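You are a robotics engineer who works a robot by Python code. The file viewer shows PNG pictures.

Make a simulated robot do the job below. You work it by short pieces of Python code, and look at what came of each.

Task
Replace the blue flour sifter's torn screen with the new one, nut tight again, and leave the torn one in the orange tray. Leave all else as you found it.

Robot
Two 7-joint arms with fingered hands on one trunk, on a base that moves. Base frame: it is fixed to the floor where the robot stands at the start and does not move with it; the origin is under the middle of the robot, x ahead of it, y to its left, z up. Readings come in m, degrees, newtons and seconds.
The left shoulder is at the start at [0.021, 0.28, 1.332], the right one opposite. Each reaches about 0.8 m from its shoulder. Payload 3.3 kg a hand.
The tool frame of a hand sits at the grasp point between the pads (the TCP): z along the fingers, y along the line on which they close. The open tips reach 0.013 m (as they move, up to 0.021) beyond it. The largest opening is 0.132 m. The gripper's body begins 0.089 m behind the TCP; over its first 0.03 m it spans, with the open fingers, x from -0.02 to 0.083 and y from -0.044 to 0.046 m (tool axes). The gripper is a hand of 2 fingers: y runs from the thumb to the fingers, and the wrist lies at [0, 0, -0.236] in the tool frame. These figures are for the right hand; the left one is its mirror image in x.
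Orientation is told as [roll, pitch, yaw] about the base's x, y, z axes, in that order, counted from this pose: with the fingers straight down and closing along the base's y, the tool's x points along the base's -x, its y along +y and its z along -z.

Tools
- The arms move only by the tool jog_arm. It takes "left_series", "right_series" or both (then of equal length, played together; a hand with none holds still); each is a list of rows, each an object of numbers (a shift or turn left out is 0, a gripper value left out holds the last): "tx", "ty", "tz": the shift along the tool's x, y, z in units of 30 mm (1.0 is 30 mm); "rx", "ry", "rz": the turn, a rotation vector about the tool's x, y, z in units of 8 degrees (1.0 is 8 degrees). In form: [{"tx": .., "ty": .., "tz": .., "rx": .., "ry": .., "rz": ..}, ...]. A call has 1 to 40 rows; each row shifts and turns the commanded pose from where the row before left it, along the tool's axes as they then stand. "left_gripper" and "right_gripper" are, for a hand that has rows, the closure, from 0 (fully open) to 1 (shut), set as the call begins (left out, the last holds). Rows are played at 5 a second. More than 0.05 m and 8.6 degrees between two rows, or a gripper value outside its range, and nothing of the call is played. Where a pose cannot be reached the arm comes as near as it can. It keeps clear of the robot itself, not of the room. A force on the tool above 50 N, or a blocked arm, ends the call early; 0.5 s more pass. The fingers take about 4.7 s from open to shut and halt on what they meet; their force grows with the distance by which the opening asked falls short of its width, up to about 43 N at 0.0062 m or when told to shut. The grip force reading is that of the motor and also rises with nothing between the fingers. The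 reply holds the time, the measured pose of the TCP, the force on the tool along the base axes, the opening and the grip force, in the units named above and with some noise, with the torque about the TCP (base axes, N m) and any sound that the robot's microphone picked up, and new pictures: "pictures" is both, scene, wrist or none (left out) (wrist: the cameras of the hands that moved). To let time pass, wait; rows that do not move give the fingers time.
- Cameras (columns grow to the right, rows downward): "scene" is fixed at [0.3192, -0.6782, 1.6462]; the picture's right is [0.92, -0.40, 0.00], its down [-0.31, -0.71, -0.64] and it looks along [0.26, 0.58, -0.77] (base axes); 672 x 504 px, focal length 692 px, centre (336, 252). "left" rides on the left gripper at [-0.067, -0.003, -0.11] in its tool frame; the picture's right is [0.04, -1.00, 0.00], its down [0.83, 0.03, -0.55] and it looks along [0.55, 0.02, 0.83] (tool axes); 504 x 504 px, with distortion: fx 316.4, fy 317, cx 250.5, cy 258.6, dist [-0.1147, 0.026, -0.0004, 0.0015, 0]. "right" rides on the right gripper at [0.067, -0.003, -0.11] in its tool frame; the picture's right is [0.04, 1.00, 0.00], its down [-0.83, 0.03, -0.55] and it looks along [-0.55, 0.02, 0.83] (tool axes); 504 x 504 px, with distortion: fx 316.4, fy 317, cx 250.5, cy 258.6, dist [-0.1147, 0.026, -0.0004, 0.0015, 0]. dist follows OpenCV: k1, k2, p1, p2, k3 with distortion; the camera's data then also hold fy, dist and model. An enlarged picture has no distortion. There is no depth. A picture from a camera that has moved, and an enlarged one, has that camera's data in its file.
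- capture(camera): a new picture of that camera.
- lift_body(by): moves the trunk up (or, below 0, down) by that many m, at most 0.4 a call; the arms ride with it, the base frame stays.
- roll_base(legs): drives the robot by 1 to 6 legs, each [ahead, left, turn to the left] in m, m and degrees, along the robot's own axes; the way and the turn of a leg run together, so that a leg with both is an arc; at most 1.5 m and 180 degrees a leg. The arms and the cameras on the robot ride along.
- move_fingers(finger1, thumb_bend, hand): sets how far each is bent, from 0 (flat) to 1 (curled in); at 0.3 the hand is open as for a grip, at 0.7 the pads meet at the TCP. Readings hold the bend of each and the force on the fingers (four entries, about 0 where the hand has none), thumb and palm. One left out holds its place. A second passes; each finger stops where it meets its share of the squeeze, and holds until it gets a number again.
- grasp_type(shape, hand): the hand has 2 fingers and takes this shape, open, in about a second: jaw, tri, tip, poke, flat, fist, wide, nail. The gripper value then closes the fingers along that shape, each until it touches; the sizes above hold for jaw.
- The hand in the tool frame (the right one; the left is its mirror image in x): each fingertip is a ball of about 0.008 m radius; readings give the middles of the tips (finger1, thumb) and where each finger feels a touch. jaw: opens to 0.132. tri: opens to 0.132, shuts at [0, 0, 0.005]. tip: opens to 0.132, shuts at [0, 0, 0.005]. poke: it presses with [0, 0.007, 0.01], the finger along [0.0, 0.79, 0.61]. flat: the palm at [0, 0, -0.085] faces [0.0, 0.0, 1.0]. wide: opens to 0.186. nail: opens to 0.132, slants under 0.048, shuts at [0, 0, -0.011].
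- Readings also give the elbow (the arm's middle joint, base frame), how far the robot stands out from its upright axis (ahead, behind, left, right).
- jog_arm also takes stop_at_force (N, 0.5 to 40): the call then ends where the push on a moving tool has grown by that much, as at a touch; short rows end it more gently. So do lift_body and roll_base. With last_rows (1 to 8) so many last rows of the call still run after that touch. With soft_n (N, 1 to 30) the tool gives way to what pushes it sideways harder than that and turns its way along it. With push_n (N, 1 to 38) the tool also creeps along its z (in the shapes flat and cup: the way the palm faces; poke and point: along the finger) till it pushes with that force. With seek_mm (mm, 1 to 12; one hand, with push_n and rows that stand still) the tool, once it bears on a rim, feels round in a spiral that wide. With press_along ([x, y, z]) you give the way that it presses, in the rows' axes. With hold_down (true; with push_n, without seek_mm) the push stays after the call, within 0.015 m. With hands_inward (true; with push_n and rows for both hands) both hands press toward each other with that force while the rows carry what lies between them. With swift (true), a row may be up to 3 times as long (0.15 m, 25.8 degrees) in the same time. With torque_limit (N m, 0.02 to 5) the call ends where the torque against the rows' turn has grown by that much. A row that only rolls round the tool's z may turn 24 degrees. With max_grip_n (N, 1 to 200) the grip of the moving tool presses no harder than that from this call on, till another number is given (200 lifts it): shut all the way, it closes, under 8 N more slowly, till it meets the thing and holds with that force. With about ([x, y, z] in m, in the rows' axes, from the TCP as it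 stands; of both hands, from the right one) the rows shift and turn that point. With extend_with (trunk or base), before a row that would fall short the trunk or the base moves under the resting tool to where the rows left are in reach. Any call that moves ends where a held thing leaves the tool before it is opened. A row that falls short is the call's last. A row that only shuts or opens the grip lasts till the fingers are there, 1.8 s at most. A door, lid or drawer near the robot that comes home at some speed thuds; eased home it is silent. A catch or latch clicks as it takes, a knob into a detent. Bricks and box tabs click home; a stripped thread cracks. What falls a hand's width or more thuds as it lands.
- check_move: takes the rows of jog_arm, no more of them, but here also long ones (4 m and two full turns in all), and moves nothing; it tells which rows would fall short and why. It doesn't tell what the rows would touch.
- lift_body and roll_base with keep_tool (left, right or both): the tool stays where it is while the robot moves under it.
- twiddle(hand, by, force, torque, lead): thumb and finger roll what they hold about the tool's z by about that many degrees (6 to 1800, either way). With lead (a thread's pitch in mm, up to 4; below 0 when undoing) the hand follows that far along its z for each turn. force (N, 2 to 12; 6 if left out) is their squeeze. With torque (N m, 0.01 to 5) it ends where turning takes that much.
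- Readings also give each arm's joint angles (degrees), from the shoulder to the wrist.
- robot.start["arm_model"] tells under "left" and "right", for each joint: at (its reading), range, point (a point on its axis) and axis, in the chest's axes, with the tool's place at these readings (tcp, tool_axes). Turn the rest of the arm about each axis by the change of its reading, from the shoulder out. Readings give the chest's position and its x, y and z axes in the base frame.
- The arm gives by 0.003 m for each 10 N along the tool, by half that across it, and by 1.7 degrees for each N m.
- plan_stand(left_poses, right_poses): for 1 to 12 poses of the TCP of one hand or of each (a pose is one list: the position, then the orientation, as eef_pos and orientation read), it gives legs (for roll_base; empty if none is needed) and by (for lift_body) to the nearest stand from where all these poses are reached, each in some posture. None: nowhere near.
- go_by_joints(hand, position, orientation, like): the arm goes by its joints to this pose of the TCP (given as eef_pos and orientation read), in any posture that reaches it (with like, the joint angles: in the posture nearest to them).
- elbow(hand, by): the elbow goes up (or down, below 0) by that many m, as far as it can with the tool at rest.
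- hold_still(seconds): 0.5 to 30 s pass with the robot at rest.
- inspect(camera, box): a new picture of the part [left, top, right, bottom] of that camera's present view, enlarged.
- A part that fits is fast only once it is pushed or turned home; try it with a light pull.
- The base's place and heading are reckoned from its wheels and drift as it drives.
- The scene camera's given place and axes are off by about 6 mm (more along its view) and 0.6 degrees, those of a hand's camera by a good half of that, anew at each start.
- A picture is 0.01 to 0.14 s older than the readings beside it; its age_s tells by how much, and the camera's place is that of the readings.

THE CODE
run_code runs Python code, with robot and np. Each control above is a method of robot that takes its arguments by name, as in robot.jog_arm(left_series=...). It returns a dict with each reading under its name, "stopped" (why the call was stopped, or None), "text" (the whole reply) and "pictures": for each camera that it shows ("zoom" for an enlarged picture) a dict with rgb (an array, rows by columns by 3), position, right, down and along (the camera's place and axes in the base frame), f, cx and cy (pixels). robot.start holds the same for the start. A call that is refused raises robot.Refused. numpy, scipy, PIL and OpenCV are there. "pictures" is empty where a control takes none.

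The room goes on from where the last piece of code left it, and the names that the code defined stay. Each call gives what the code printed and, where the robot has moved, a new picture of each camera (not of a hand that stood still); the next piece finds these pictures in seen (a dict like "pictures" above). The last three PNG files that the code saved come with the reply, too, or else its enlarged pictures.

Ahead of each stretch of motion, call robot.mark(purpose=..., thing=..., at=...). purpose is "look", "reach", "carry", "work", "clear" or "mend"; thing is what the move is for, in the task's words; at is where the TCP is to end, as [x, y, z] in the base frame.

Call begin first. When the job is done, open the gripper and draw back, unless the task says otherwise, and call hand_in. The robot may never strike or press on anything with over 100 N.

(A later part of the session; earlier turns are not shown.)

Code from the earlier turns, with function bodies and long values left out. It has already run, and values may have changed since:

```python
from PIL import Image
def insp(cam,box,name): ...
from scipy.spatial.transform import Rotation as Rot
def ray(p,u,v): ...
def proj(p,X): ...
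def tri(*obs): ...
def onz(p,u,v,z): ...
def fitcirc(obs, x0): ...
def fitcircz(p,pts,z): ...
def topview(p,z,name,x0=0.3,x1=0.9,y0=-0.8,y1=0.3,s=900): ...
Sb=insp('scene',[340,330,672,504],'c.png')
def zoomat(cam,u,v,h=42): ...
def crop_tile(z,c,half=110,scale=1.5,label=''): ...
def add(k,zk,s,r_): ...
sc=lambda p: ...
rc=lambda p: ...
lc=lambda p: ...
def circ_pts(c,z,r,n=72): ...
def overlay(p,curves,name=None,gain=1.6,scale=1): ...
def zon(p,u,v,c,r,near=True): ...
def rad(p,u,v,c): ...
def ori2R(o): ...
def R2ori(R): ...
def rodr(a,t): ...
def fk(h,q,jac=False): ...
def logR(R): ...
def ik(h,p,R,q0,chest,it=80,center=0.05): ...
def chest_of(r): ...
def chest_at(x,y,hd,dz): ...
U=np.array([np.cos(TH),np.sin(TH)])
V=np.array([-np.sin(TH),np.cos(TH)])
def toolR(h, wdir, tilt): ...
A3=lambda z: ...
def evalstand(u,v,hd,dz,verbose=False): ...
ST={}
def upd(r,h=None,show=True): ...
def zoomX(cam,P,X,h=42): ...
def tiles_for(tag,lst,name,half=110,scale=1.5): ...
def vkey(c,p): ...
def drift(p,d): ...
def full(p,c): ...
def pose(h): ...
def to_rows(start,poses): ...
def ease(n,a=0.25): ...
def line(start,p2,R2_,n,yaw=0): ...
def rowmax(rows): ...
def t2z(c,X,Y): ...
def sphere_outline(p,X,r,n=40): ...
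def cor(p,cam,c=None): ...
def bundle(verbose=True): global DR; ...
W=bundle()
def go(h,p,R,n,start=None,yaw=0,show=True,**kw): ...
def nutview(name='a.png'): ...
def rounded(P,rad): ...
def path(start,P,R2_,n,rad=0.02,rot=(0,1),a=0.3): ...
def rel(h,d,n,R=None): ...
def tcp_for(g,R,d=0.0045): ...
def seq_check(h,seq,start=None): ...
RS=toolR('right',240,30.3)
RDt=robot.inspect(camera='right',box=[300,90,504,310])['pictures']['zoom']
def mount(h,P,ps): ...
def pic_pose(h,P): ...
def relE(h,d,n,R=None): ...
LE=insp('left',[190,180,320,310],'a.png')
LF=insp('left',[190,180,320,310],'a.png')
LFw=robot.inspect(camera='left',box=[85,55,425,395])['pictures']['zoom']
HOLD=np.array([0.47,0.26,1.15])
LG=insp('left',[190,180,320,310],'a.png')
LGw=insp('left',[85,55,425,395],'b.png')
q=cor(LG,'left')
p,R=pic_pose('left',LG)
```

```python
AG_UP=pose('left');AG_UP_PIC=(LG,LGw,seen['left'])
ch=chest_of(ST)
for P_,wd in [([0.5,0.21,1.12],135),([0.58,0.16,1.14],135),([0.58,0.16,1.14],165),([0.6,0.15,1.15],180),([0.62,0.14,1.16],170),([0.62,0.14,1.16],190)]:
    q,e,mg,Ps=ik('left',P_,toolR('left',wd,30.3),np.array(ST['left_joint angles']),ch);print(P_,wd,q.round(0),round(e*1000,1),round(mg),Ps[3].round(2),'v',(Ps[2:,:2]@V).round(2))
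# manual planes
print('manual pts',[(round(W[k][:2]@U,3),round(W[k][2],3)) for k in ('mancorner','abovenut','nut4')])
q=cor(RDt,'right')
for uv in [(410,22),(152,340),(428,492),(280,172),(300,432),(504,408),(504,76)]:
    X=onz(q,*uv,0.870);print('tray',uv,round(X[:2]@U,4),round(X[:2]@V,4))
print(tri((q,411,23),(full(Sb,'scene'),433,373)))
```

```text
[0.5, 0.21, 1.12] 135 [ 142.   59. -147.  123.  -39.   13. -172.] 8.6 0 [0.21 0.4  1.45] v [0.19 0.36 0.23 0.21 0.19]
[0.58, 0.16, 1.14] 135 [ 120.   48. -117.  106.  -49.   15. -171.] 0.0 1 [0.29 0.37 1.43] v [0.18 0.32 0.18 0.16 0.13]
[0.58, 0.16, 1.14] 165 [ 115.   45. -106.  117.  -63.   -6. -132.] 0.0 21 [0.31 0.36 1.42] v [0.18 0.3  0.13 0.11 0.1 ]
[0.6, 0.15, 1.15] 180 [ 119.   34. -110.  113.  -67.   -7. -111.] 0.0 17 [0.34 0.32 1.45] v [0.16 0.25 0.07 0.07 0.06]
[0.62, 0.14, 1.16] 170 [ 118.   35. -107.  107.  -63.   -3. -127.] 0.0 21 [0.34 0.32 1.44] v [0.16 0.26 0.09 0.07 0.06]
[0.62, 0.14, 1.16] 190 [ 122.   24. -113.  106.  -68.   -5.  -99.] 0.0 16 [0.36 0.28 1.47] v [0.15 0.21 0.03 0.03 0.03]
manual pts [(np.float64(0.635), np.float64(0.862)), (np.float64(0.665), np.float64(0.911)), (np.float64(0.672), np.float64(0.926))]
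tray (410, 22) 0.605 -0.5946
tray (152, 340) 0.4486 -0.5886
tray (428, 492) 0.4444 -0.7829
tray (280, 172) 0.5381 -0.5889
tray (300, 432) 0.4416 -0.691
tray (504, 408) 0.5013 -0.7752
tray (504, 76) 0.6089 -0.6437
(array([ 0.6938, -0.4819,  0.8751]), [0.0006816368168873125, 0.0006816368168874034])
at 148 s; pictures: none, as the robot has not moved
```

```python
HOLD=np.array([0.60,0.15,1.155]);RH=toolR('left',180,30.3);TRAY=0.525*U-0.682*V
s=pose('left');pl=path(s,[np.r_[s[0][:2],1.125],HOLD],RH,18,rad=0.025,rot=(0.25,1));rl=to_rows(s,pl)
s=pose('right');g=tcp_for(A3(0.971),RS);pr=path(s,[g+[0,0,0.1],g],RS,15,rad=0.04,rot=(0.15,0.7));rr=to_rows(s,pr)
print(rowmax(rr),rowmax(rl));rr=[{}]*7+rr;rl=rl+[{}]*4
c=robot.check_move(left_series=rl,right_series=rr);print(c['text'])
if 'every row' in c['text']:
    robot.mark(purpose='reach',thing="torn screen",at=[float(v) for v in g])
    r=upd(robot.jog_arm(left_series=rl,right_series=rr))
    RF=insp('right',[190,180,320,310],'a.png');LH=insp('left',[190,180,320,310],'b.png')
    q=cor(RF,'right');p,R=pic_pose('right',RF);print(q['position'],p+0.0045*R[:,2],R2ori(R),R2ori(RS))
```

```text
(np.float64(0.021744724925131312), np.float64(5.068849407684879)) (np.float64(0.030002906021835876), np.float64(3.972654930032569))
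every row is in reach
left fingertips at the last pose, as now bent (base frame): [[0.603, 0.167, 1.149], [0.603, 0.133, 1.149]]
right fingertips at the last pose, as now bent (base frame): [[0.553, -0.215, 0.972], [0.5, -0.184, 0.972]]
t: 153.0
left_eef_pos: [0.6002, 0.1494, 1.1529]
left_orientation: [-0.5, -30.3, 0.0]
left_force: [-0.1, -0.1, -0.7]
left_wrist_torque: [-0.05, 0.03, 0.0]
left_gripper_width: 0.0201
left_gripper_force: 28.0
left_shape: jaw
left_bend: [0.65, 0.64]
left_finger forces: [26.0, 0.0, 0.0, 0.0, 26.1, 0.0]
left_fingertips: [[-0.0003, 0.0175, 0.0041], [-0.0002, -0.0173, 0.0041]]
left_touch: [[0.0001, 0.0124, 0.0045], [0.0003, -0.0121, 0.0037]]
left_joint angles: [117.4, 35.2, -105.0, 113.9, -70.4, -7.8, -111.3]
left_elbow: [0.3422, 0.3244, 1.4386]
right_eef_pos: [0.5266, -0.2026, 0.9769]
right_orientation: [-0.3, 30.0, -120.2]
right_force: [-0.1, -0.7, -0.3]
right_wrist_torque: [-0.02, -0.02, 0.0]
right_gripper_width: 0.0447
right_gripper_force: 0.0
right_shape: tip
right_bend: [0.57, 0.57]
right_finger forces: [0.1, 0.0, 0.1, 0.2, 0.0, 0.0]
right_fingertips: [[-0.0005, 0.0297, 0.0047], [0.0004, -0.0305, 0.0052]]
right_joint angles: [88.2, 37.3, -112.6, 128.2, -43.9, -32.4, -153.3]
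right_elbow: [0.503, -0.5242, 1.3124]
left joints allow a turn about the tool's z of: [60.0, -280.0]
right joints allow a turn about the tool's z of: [330.0, -20.0]
robot x, y, heading: [0.1662, -0.138, 9.7]
chest position: [0.1711, -0.1389, 1.3304]
[ 0.524  -0.1966  1.1046] [ 0.5267 -0.2009  0.9719] [  -0.2107   30.0333 -120.1494] [   0.    30.3 -120. ]
at 153 s; pictures: scene, right, left, a.png, b.png
```

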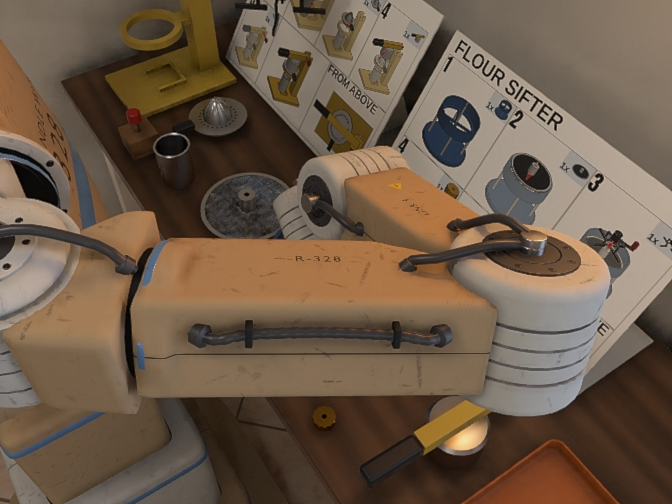

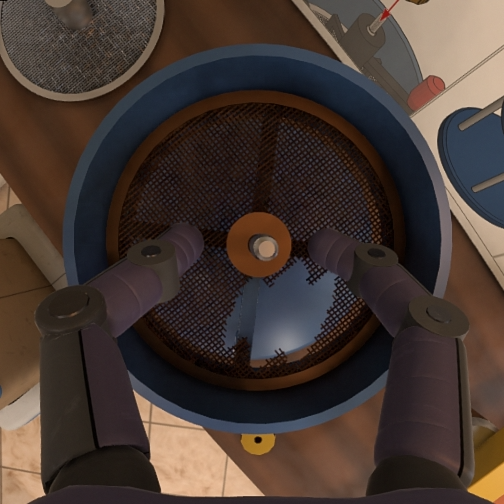

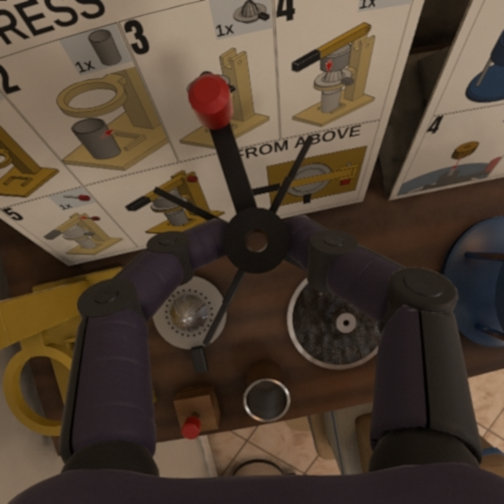

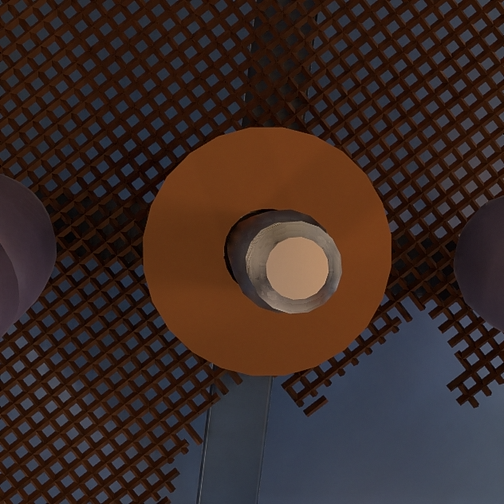

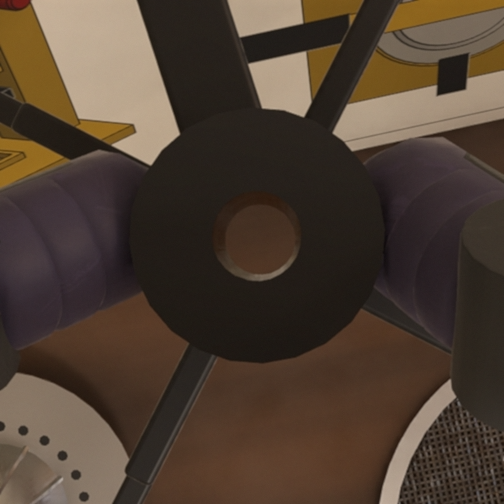

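```python
RFw=robot.inspect(camera='right',box=[55,35,460,440])['pictures']['zoom']
r=upd(robot.jog_arm(right_series=rel('right',[0.0012,0.0002,-0.0005],1)+[{}]*7,right_gripper=1.0,max_grip_n=28),'right')
RG=insp('right',[190,180,320,310],'a.png');RGw=insp('right',[55,35,460,440],'b.png')
q=cor(RG,'right');p,R=pic_pose('right',RG);print(q['position'],p+0.0045*R[:,2],R2ori(R))
```

```text
t: 154.7
right_eef_pos: [0.5278, -0.2026, 0.9754]
right_orientation: [-0.3, 30.0, -120.2]
right_force: [0.3, 0.7, -0.5]
right_mean force: [-0.42, 0.08, 0.1]
right_wrist_torque: [-0.01, -0.02, -0.03]
right_gripper_width: 0.0227
right_gripper_force: 27.8
right_shape: tip
right_bend: [0.65, 0.64]
right_finger forces: [23.3, 0.0, 0.0, 0.0, 24.1, 0.1]
right_fingertips: [[0.0006, 0.0174, 0.0042], [0.0, -0.0159, 0.0037]]
right_touch: [[-0.0013, 0.0135, 0.0028], [0.0008, -0.0123, 0.0045]]
right_joint angles: [87.9, 37.2, -112.6, 127.8, -43.7, -32.3, -153.7]
right_elbow: [0.5003, -0.5248, 1.3109]
right joints allow a turn about the tool's z of: [330.0, -20.0]
robot x, y, heading: [0.1662, -0.138, 9.7]
chest position: [0.171, -0.1386, 1.3304]
[ 0.5261 -0.1955  1.1039] [ 0.5287 -0.1996  0.9712] [  -0.3275   30.0958 -120.2397]
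at 155 s; pictures: scene, right, a.png, b.png
```

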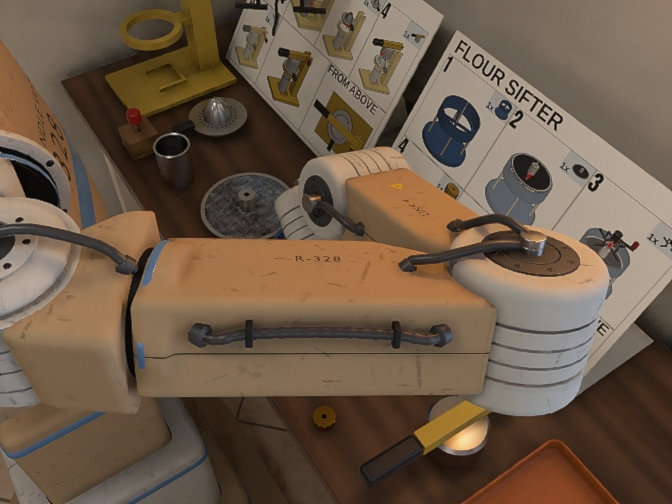

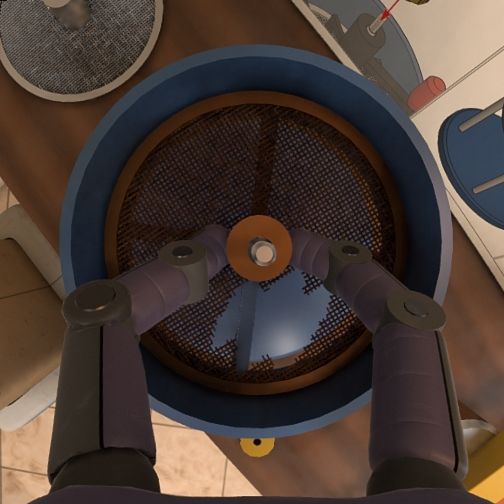

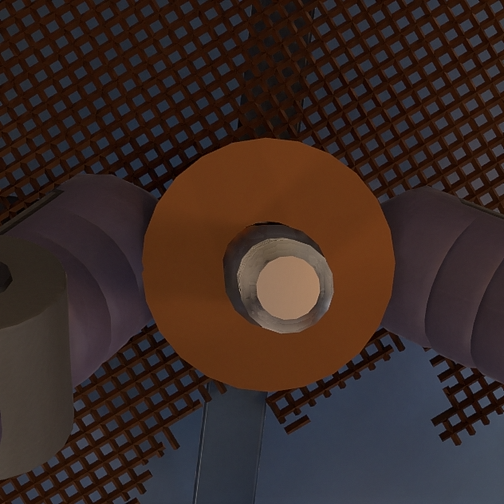

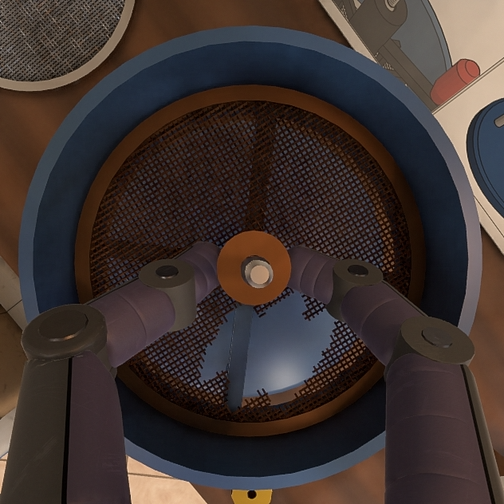

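```python
TORN_GRIP=pose('right');TORN_PIC=(RG,RGw,seen['right'])
robot.mark(purpose='carry',thing="torn screen (to the orange tray)",at=[float(TRAY[0]),float(TRAY[1]),0.878])
r=upd(robot.jog_arm(right_series=rel('right',[0,0,0.085],17),stop_at_force=10),'right')
RH1=insp('right',[190,180,320,310],'a.png');RH1w=insp('right',[55,35,460,440],'b.png')
q=cor(RH1,'right');p,R=pic_pose('right',RH1);print(q['position'],p+0.0045*R[:,2],R2ori(R))
```

```text
t: 158.6
right_eef_pos: [0.5262, -0.2024, 1.06]
right_orientation: [-0.3, 30.0, -120.2]
right_force: [0.4, 0.1, -0.2]
right_wrist_torque: [-0.01, -0.02, -0.05]
right_gripper_width: 0.0227
right_gripper_force: 27.8
right_shape: tip
right_bend: [0.65, 0.64]
right_finger forces: [24.4, 0.0, 0.0, 0.0, 24.3, 0.0]
right_fingertips: [[0.0006, 0.0174, 0.0042], [0.0, -0.0159, 0.0037]]
right_touch: [[-0.001, 0.0129, 0.0031], [0.0001, -0.0107, 0.0034]]
right_joint angles: [103.6, 37.1, -107.6, 135.9, -54.2, -20.8, -136.9]
right_elbow: [0.5002, -0.5215, 1.3792]
right joints allow a turn about the tool's z of: [310.0, -30.0]
robot x, y, heading: [0.1662, -0.138, 9.7]
chest position: [0.171, -0.1388, 1.3309]
[ 0.5265 -0.1966  1.1874] [ 0.529  -0.2008  1.0547] [  -0.3028   30.0135 -120.1288]
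at 159 s; pictures: scene, right, a.png, b.png
```

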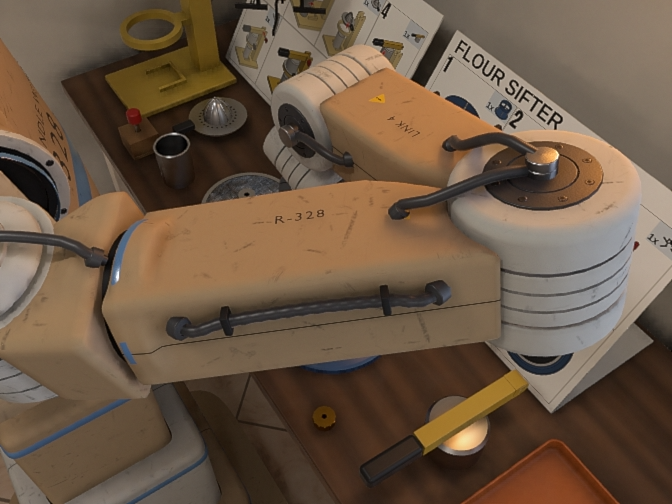

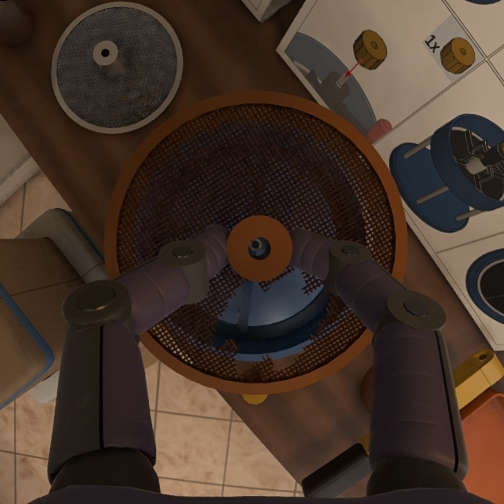

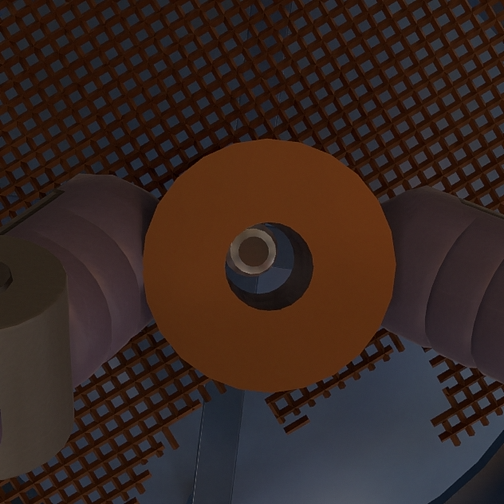

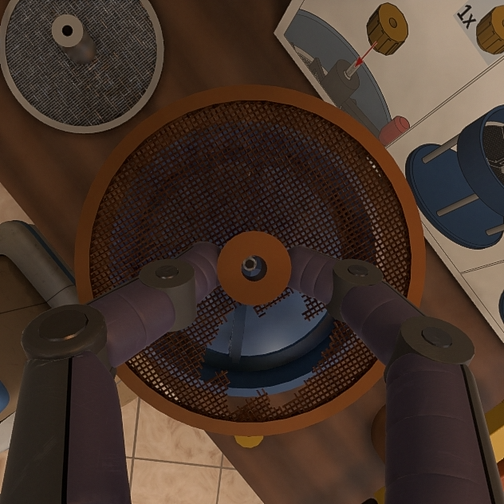

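```python
TORN_UP=pose('right');TORN_UP_PIC=(RH1,RH1w,seen['right']);ZN=zoomX('right',seen['right'],W['newhub'])
s=pose('right');RY=Rot.from_euler('z',-70,degrees=True).as_matrix()@s[1]
off=s[1].T@(np.r_[0.529,-0.2008,1.055]-pic_pose('right',RH1)[0]);g=np.r_[TRAY,0.91]-RY@off
pr=path(s,[np.r_[s[0][:2],1.08],[0.60,-0.36,1.06],np.r_[g[:2],1.02],g],RY,22,rad=[0.015,0.06,0.05],rot=(0.15,0.85));rr=to_rows(s,pr)
c=robot.check_move(right_series=rr);print(rowmax(rr),g,c['text'])
if 'every row' in c['text']:
    r=upd(robot.jog_arm(right_series=rr),'right')
    RI=insp('right',[30,20,490,480],'a.png');z=insp('scene',[440,330,672,504],'b.png')
```

```text
(np.float64(0.030498428973395643), np.float64(5.423361128059128)) [ 0.6301 -0.5834  0.9136] every row is in reach
right fingertips at the last pose, as now bent (base frame): [[0.631, -0.601, 0.91], [0.637, -0.566, 0.91]]
t: 164.0
right_eef_pos: [0.6309, -0.5825, 0.9141]
right_orientation: [-0.6, 30.0, 169.6]
right_force: [-0.1, 0.9, -0.3]
right_wrist_torque: [0.0, 0.01, -0.01]
right_gripper_width: 0.0227
right_gripper_force: 27.8
right_shape: tip
right_bend: [0.65, 0.64]
right_finger forces: [24.3, 0.0, 0.0, 0.0, 24.2, 0.0]
right_fingertips: [[0.0006, 0.0174, 0.0042], [0.0, -0.0159, 0.0037]]
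right_touch: [[-0.0007, 0.0129, 0.0031], [0.0018, -0.0104, 0.0036]]
right_joint angles: [86.3, 77.8, -125.1, 106.1, -27.4, -30.3, -144.3]
right_elbow: [0.3632, -0.6728, 1.3106]
right joints allow a turn about the tool's z of: [320.0, -30.0]
robot x, y, heading: [0.1662, -0.138, 9.7]
chest position: [0.1699, -0.1392, 1.3288]
at 164 s; pictures: scene, right, a.png, b.png
```

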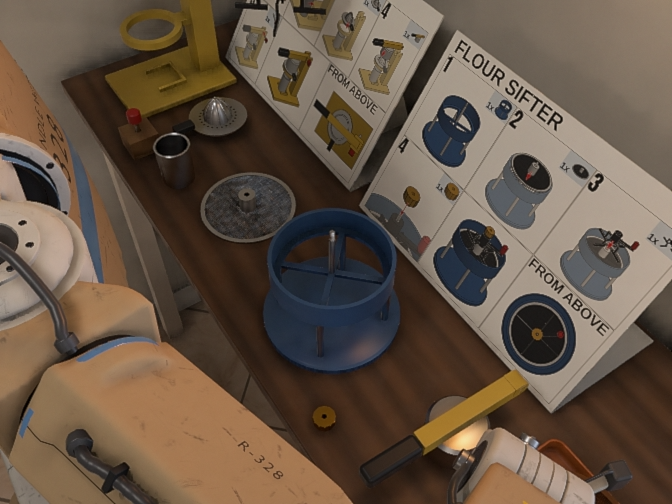

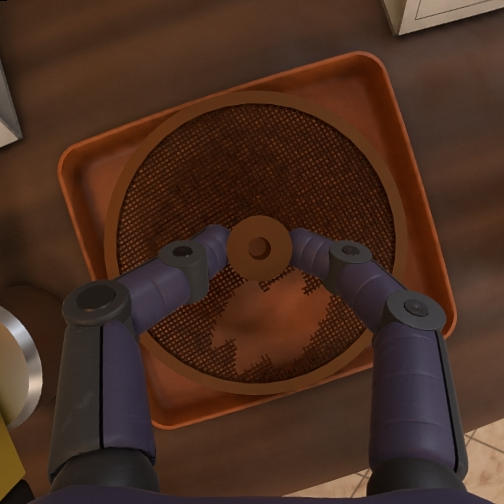

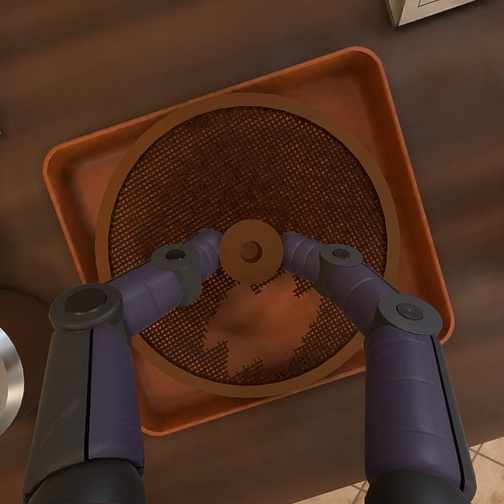

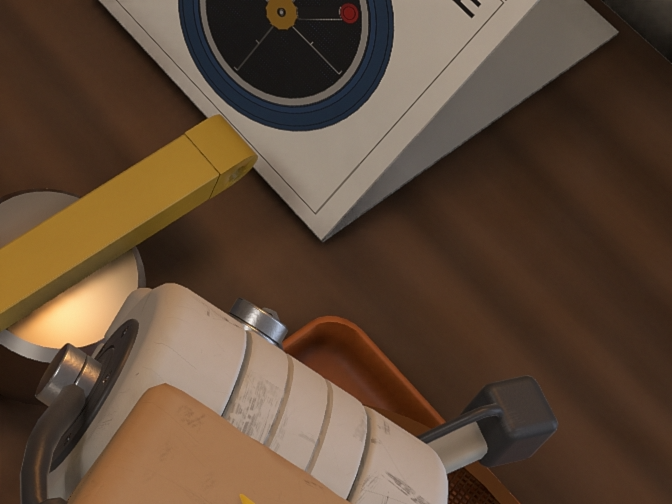

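```python
q=cor(RI,'right');C=np.array([onz(q,*uv,0.873) for uv in [(46,157),(372,49),(452,336),(146,433)]]);hubp=onz(q,251,250,0.919);d=C.mean(0)-hubp;print(C,hubp,d)
S_post=insp('scene',[295,205,407,289],'c.png');S_bare=insp('scene',[250,170,420,385],'b.png')
d=np.clip(d[:2],-0.006,0.006)
r=upd(robot.jog_arm(right_series=rel('right',[d[0],d[1],-0.009],2)+rel('right',[0,0,-0.019],4)+rel('right',[0,0,-0.018],9),stop_at_force=3),'right')
RI2=insp('right',[30,20,490,480],'a.png')
```

```text
[[ 0.6945 -0.4856  0.873 ]
 [ 0.725  -0.6633  0.873 ]
 [ 0.567  -0.6897  0.873 ]
 [ 0.5369 -0.5129  0.873 ]] [ 0.6318 -0.5844  0.919 ] [-0.001  -0.0035 -0.046 ]
t: 166.9
right_eef_pos: [0.6314, -0.5858, 0.8769]
right_orientation: [-0.6, 30.0, 169.7]
right_force: [-0.5, -0.2, -0.1]
right_wrist_torque: [-0.02, 0.01, 0.01]
right_gripper_width: 0.0227
right_gripper_force: 28.2
right_shape: tip
right_bend: [0.65, 0.64]
right_finger forces: [24.4, 0.0, 0.0, 0.0, 24.8, 0.0]
right_fingertips: [[0.0006, 0.0174, 0.0042], [0.0, -0.0156, 0.0043]]
right_touch: [[-0.0004, 0.0131, 0.0027], [0.0013, -0.0108, 0.0037]]
right_joint angles: [79.5, 73.6, -126.8, 100.2, -18.5, -29.3, -145.8]
right_elbow: [0.3753, -0.6641, 1.2959]
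right joints allow a turn about the tool's z of: [320.0, -30.0]
robot x, y, heading: [0.1662, -0.138, 9.7]
chest position: [0.1699, -0.1391, 1.3287]
stopped in row 12 (right hand): the force on the tool changed by as much as was asked; the commanded pose now lies on the row's line, as far along as the tool got
at 167 s; pictures: scene, right, c.png, b.png, a.png
```

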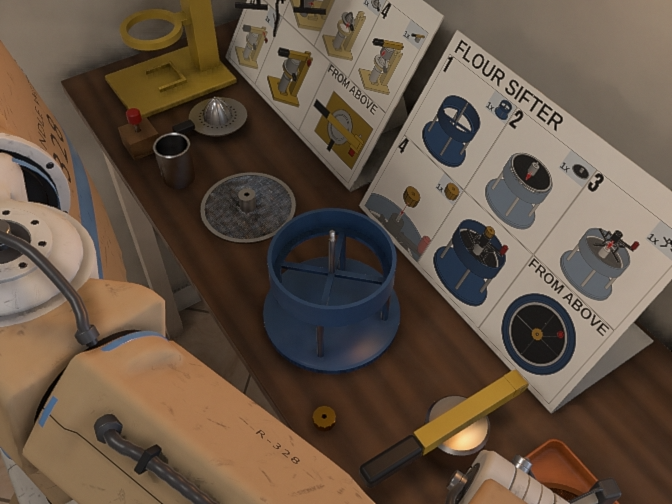

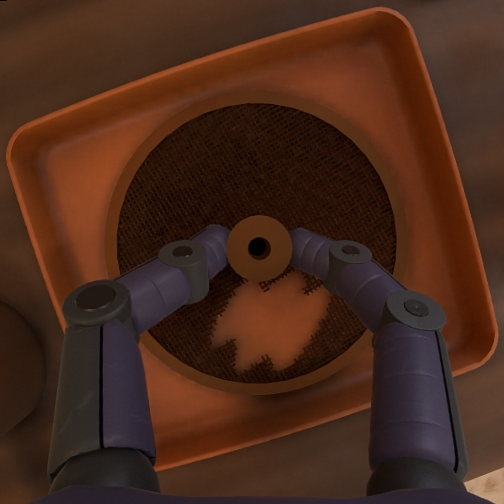

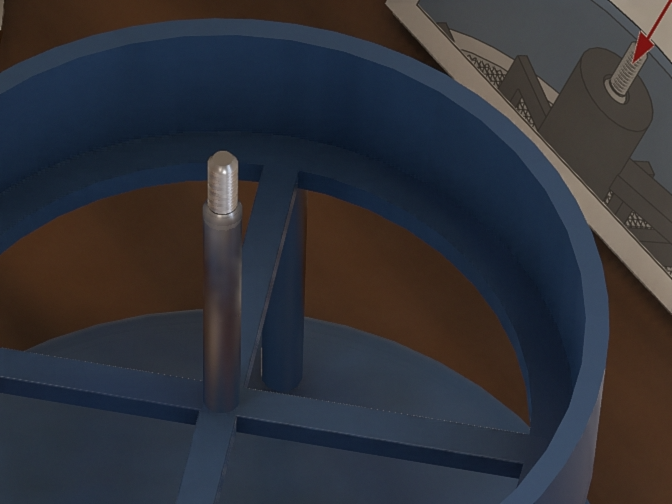

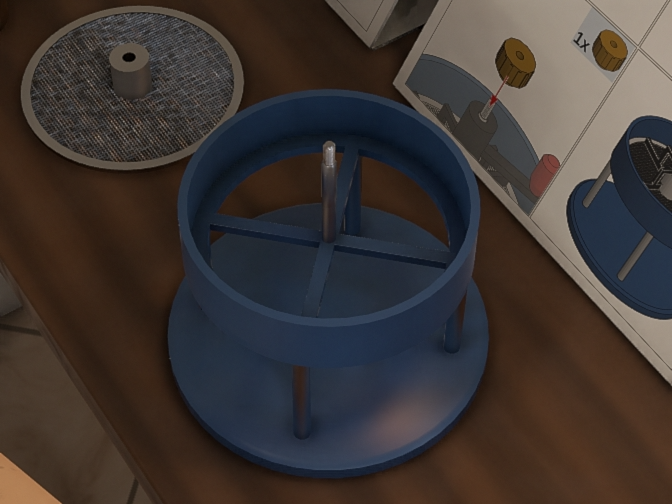

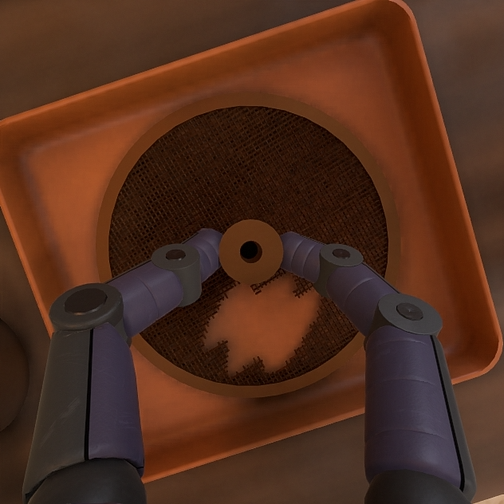

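```python
robot.mark(purpose='clear',thing="torn screen",at=[float(v) for v in pose('right')[0]])
r=upd(robot.jog_arm(right_series=[{}],right_gripper=0.67),'right',show=False);print(ST['right_gripper_width'],ST['right_force'])
z=insp('right',[0,0,504,504],'b.png')
RW=toolR('right',250,30.1)
s=pose('right');g=tcp_for([0.4881,0.0355,0.874],RW)
pr=path(s,[np.r_[s[0][:2],0.99],[0.60,-0.36,1.07],[0.53,-0.16,1.09],np.r_[g[:2],1.02],g],RW,29,rad=[0.06,0.06,0.06,0.06],rot=(0.17,0.75),a=0.25);rr=to_rows(s,pr)
c=robot.check_move(right_series=rr);print(rowmax(rr),g,c['text'])
if 'every row' in c['text'] and ST['right_gripper_width']>0.04:
    robot.mark(purpose='reach',thing="new screen",at=[float(v) for v in g-[0,0,0.004]])
    r=upd(robot.jog_arm(right_series=rr),'right')
    RJ=insp('right',[190,180,320,310],'a.png')
    q=cor(RJ,'right');p,R=pic_pose('right',RJ);print(q['position'],p+0.0045*R[:,2],R2ori(R),R2ori(RW))
```

```text
0.0458 [-0.6, -0.2, 0.2]
(np.float64(0.03824535280998511), np.float64(5.674931503422643)) [0.4873 0.0334 0.8779] every row is in reach
right fingertips at the last pose, as now bent (base frame): [[0.517, 0.026, 0.871], [0.46, 0.046, 0.872]]
t: 175.0
right_eef_pos: [0.4875, 0.0343, 0.8762]
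right_orientation: [0.2, 30.0, -110.1]
right_force: [-0.4, -1.1, -0.7]
right_wrist_torque: [0.02, -0.01, 0.0]
right_gripper_width: 0.0456
right_gripper_force: 0.2
right_shape: tip
right_bend: [0.57, 0.56]
right_finger forces: [0.0, 0.0, 0.0, 0.0, 0.0, 0.0]
right_fingertips: [[0.0001, 0.0309, 0.0042], [0.0, -0.0303, 0.0048]]
right_joint angles: [74.5, -12.1, -118.9, 77.4, -33.9, -23.8, -157.5]
right_elbow: [0.4812, -0.2842, 1.2415]
right joints allow a turn about the tool's z of: [180.0, -20.0]
robot x, y, heading: [0.1662, -0.138, 9.7]
chest position: [0.1708, -0.1363, 1.33]
[0.4853 0.0389 1.0052] [0.4893 0.0346 0.8725] [   0.1609   29.9236 -110.1401] [   0.    30.1 -110. ]
at 175 s; pictures: scene, right, b.png, a.png
```

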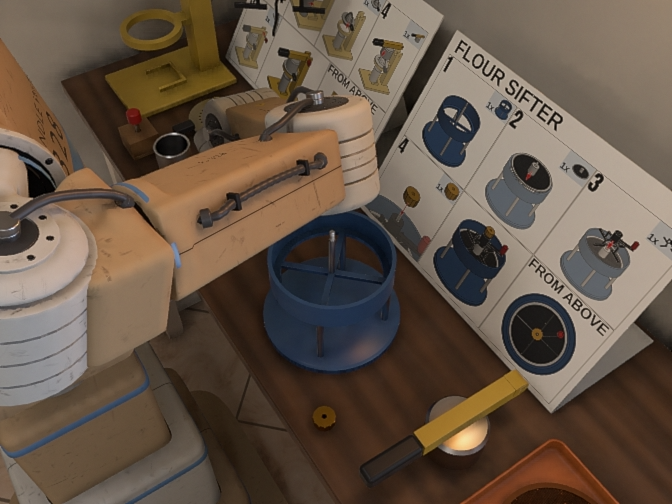

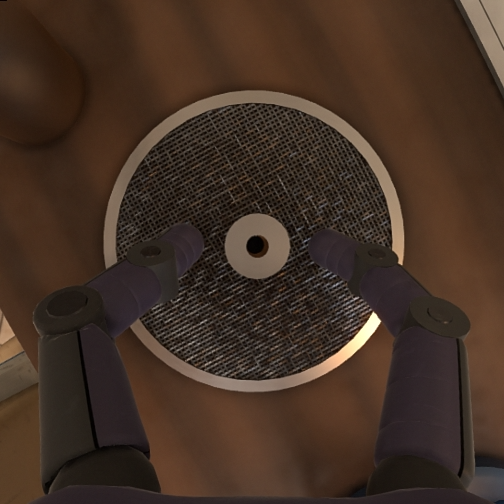

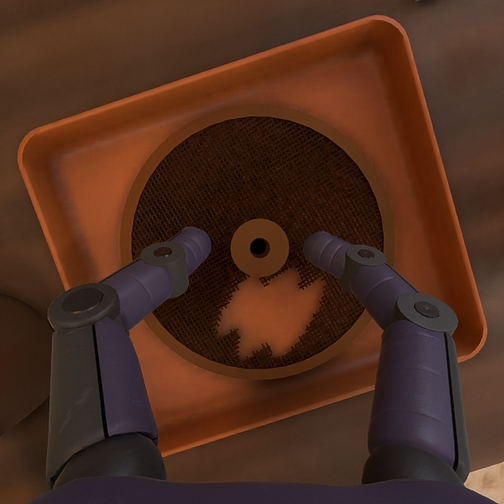

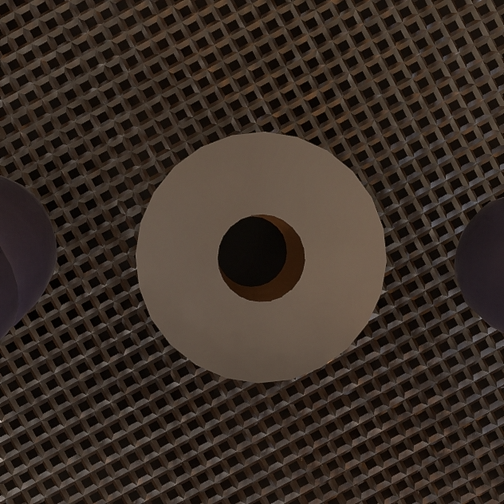

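```python
RJw=robot.inspect(camera='right',box=[55,35,460,440])['pictures']['zoom']
r=upd(robot.jog_arm(right_series=[{}],right_gripper=1.0,max_grip_n=28),'right')
RK=insp('right',[190,180,320,310],'a.png');RKw=insp('right',[55,35,460,440],'b.png')
q=cor(RK,'right');p,R=pic_pose('right',RK);print(q['position'],p+0.0045*R[:,2],R2ori(R))
```

```text
t: 176.6
right_eef_pos: [0.4876, 0.0343, 0.876]
right_orientation: [0.2, 30.0, -110.1]
right_force: [-0.1, 0.3, 0.5]
right_mean force: [-0.14, -0.09, 0.19]
right_wrist_torque: [0.02, -0.01, -0.04]
right_gripper_width: 0.0209
right_gripper_force: 27.7
right_shape: tip
right_bend: [0.64, 0.65]
right_finger forces: [25.4, 0.0, 0.0, 0.0, 25.3, 0.1]
right_fingertips: [[-0.0008, 0.0178, 0.0032], [-0.0006, -0.0161, 0.0048]]
right_touch: [[-0.0004, 0.0129, 0.0037], [-0.001, -0.0113, 0.0037]]
right_joint angles: [74.4, -12.1, -119.0, 77.3, -33.9, -23.8, -157.5]
right_elbow: [0.4812, -0.2842, 1.2415]
right joints allow a turn about the tool's z of: [180.0, -20.0]
robot x, y, heading: [0.1662, -0.138, 9.7]
chest position: [0.1709, -0.1362, 1.33]
[0.4854 0.039  1.005 ] [0.4894 0.0346 0.8723] [   0.1546   29.8926 -110.1448]
at 177 s; pictures: scene, right, a.png, b.png
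```

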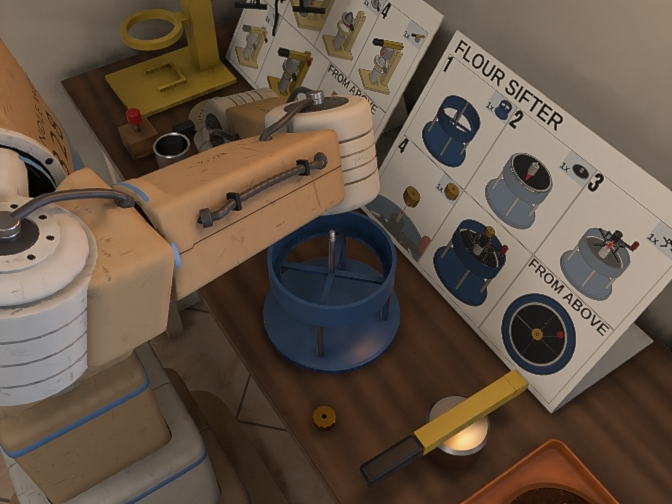

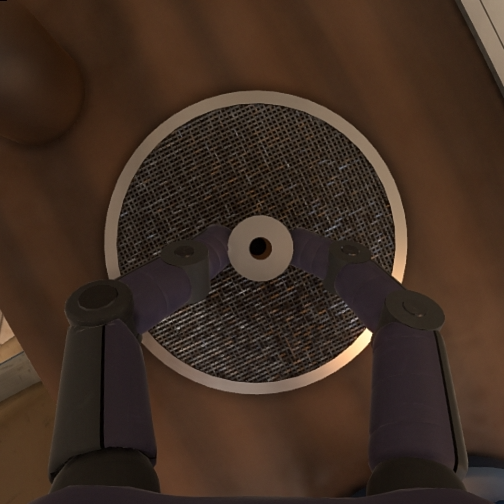

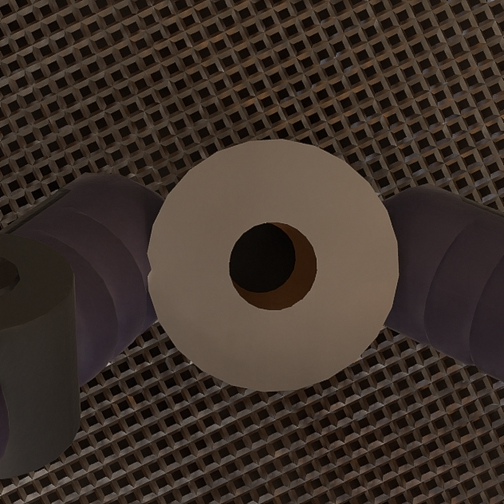

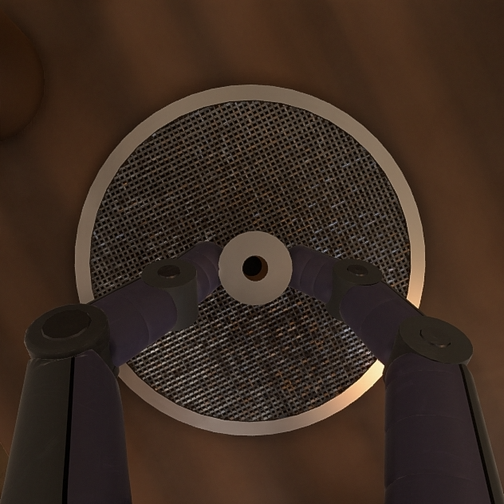

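```python
s=pose('right');g=TORN_UP[0]+[0.0003,0.0014,0.001];RS2=TORN_UP[1]
pr=path(s,[np.r_[s[0][:2],1.0],[0.503,-0.06,1.085],np.r_[g[:2],1.085],g],RS2,20,rad=[0.06,0.05,0.018],rot=(0.3,0.8));rr=to_rows(s,pr)
c=robot.check_move(right_series=rr);print(rowmax(rr),g,c['text'])
if 'every row' in c['text']:
    robot.mark(purpose='carry',thing="new screen (onto the sifter's post)",at=[float(v) for v in TORN_GRIP[0]])
    r=upd(robot.jog_arm(right_series=rr),'right')
    RL1=insp('right',[190,180,320,310],'a.png');RL1w=insp('right',[55,35,460,440],'b.png')
    q=cor(RL1,'right');p,R=pic_pose('right',RL1);print(q['position'],p+0.0045*R[:,2],R2ori(R))
```

```text
(np.float64(0.026419890579035533), np.float64(1.1763744714108668)) [ 0.5265 -0.201   1.061 ] every row is in reach
right fingertips at the last pose, as now bent (base frame): [[0.544, -0.209, 1.057], [0.514, -0.192, 1.057]]
t: 181.6
right_eef_pos: [0.5277, -0.2026, 1.0611]
right_orientation: [-0.3, 29.9, -120.3]
right_force: [-0.5, 0.3, -1.4]
right_wrist_torque: [-0.05, 0.04, -0.04]
right_gripper_width: 0.0209
right_gripper_force: 28.0
right_shape: tip
right_bend: [0.64, 0.65]
right_finger forces: [25.7, 0.0, 0.0, 0.0, 25.7, 0.1]
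right_fingertips: [[-0.0008, 0.0178, 0.0032], [-0.0006, -0.0161, 0.0048]]
right_touch: [[-0.0002, 0.0126, 0.0043], [0.0005, -0.0112, 0.0039]]
right_joint angles: [98.3, 38.0, -99.9, 135.6, -60.6, -20.4, -136.9]
right_elbow: [0.4999, -0.5292, 1.3604]
right joints allow a turn about the tool's z of: [310.0, -30.0]
robot x, y, heading: [0.1662, -0.138, 9.7]
chest position: [0.1704, -0.1382, 1.3303]
[ 0.5276 -0.1958  1.1882] [ 0.5298 -0.2004  1.0555] [  -0.3298   29.8043 -120.3261]
at 182 s; pictures: scene, right, a.png, b.png
```

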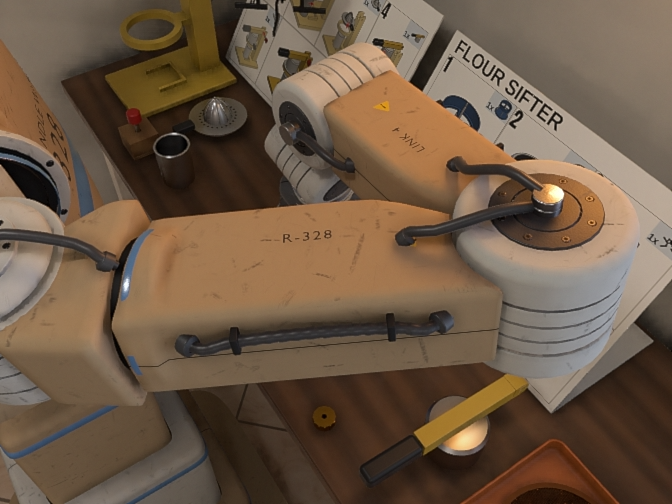

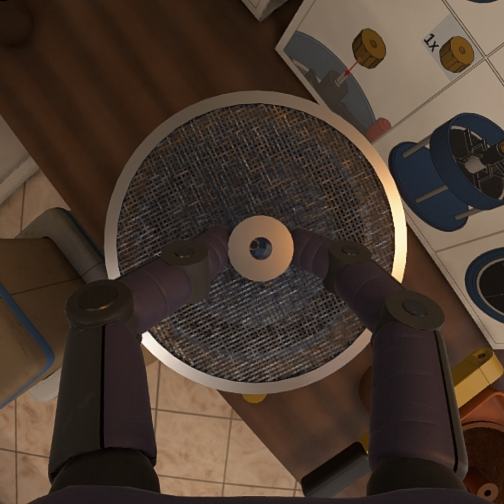

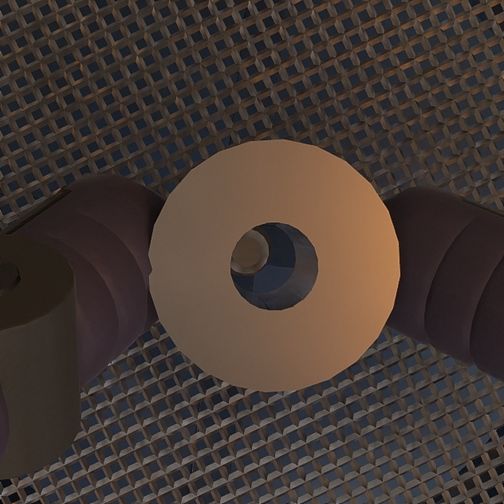

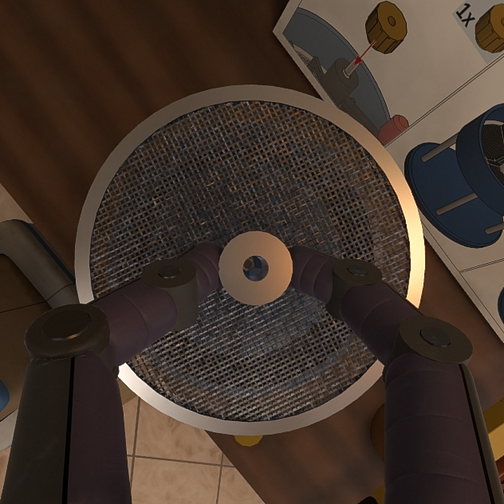

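```python
def big(z,name,c=None,half=80,scale=4,gain=1):
    zz=dict(z);zz['rgb']=np.clip(z['rgb'].astype(float)*gain,0,255)
    Image.fromarray(crop_tile(zz,np.array(c if c is not None else [265,260]),half=half,scale=scale)).save(name)
r=upd(robot.jog_arm(right_series=rel('right',[-0.0011,0.0016,-0.002],2)+rel('right',[0,0,-0.015],5),stop_at_force=5),'right')
RL2=robot.inspect(camera='right',box=[190,180,320,310])['pictures']['zoom'];big(RL2,'a.png',gain=1.3)
q=cor(RL2,'right');p,R=pic_pose('right',RL2);print(q['position'],p+0.0045*R[:,2],R2ori(R))
```

```text
t: 183.4
right_eef_pos: [0.5263, -0.2011, 1.0425]
right_orientation: [-0.3, 29.9, -120.2]
right_force: [-0.5, -0.6, -0.2]
right_wrist_torque: [-0.01, -0.01, 0.01]
right_gripper_width: 0.0209
right_gripper_force: 27.9
right_shape: tip
right_bend: [0.64, 0.65]
right_finger forces: [25.7, 0.0, 0.1, 0.1, 25.7, 0.1]
right_fingertips: [[-0.0008, 0.0178, 0.0032], [-0.0006, -0.0161, 0.0048]]
right_touch: [[0.0003, 0.0138, 0.0038], [-0.0004, -0.0106, 0.0035]]
right_joint angles: [95.1, 37.4, -100.9, 134.5, -59.4, -23.7, -139.0]
right_elbow: [0.5042, -0.5227, 1.3459]
right joints allow a turn about the tool's z of: [310.0, -30.0]
robot x, y, heading: [0.1662, -0.138, 9.7]
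chest position: [0.1705, -0.1382, 1.3303]
[ 0.5258 -0.1929  1.1719] [ 0.5279 -0.1978  1.0392] [  -0.3082   29.6998 -120.3118]
at 183 s; pictures: scene, right, a.png
```

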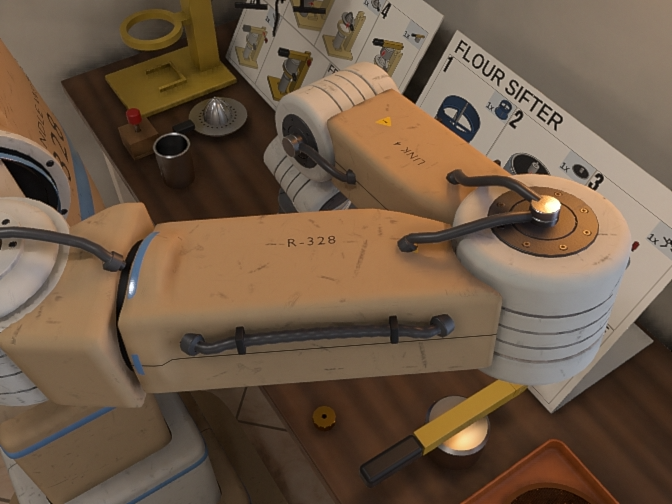

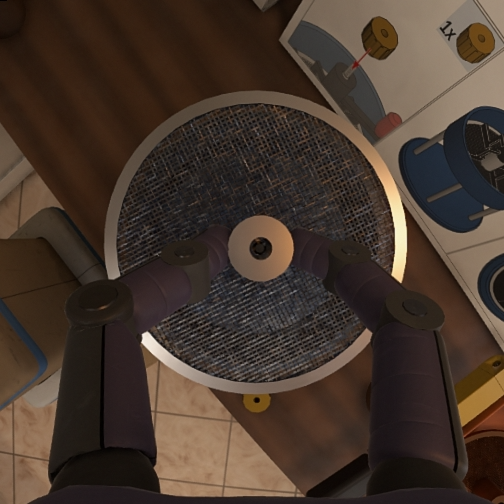

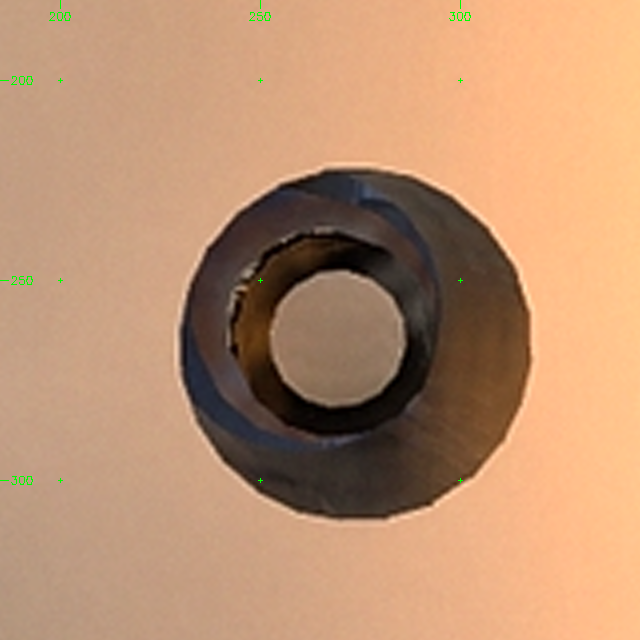

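```python
r=upd(robot.jog_arm(right_series=rel('right',[0.0004,-0.0006,-0.003],1)+rel('right',[0.0003,-0.0003,-0.06],13)+rel('right',[0,0,-0.009],6),stop_at_force=6),'right')
RL3=insp('right',[190,180,320,310],'a.png');RL3w=insp('right',[55,35,460,440],'b.png')
q=cor(RL3,'right');p,R=pic_pose('right',RL3);print(q['position'],p+0.0045*R[:,2],R2ori(R))
```

```text
t: 188.1
right_eef_pos: [0.528, -0.2015, 0.9744]
right_orientation: [-0.2, 29.9, -120.2]
right_force: [0.0, -0.6, 1.2]
right_wrist_torque: [-0.02, -0.02, -0.03]
right_gripper_width: 0.0211
right_gripper_force: 28.0
right_shape: tip
right_bend: [0.65, 0.64]
right_finger forces: [27.1, 0.0, 0.1, 0.0, 27.2, 0.0]
right_fingertips: [[-0.0008, 0.0178, 0.0032], [-0.0006, -0.0161, 0.0048]]
right_touch: [[0.0003, 0.0133, 0.0036], [0.0001, -0.011, 0.0036]]
right_joint angles: [81.9, 38.3, -104.2, 127.3, -50.3, -33.0, -154.2]
right_elbow: [0.4973, -0.5304, 1.289]
right joints allow a turn about the tool's z of: [330.0, -20.0]
robot x, y, heading: [0.1662, -0.138, 9.7]
chest position: [0.1702, -0.1383, 1.3303]
stopped in row 20 (right hand): the force on the tool changed by as much as was asked; the commanded pose now lies on the row's line, as far along as the tool got
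[ 0.5264 -0.194   1.1035] [ 0.5288 -0.1987  0.9708] [  -0.2422   29.8275 -120.2464]
at 188 s; pictures: scene, right, a.png, b.png
```

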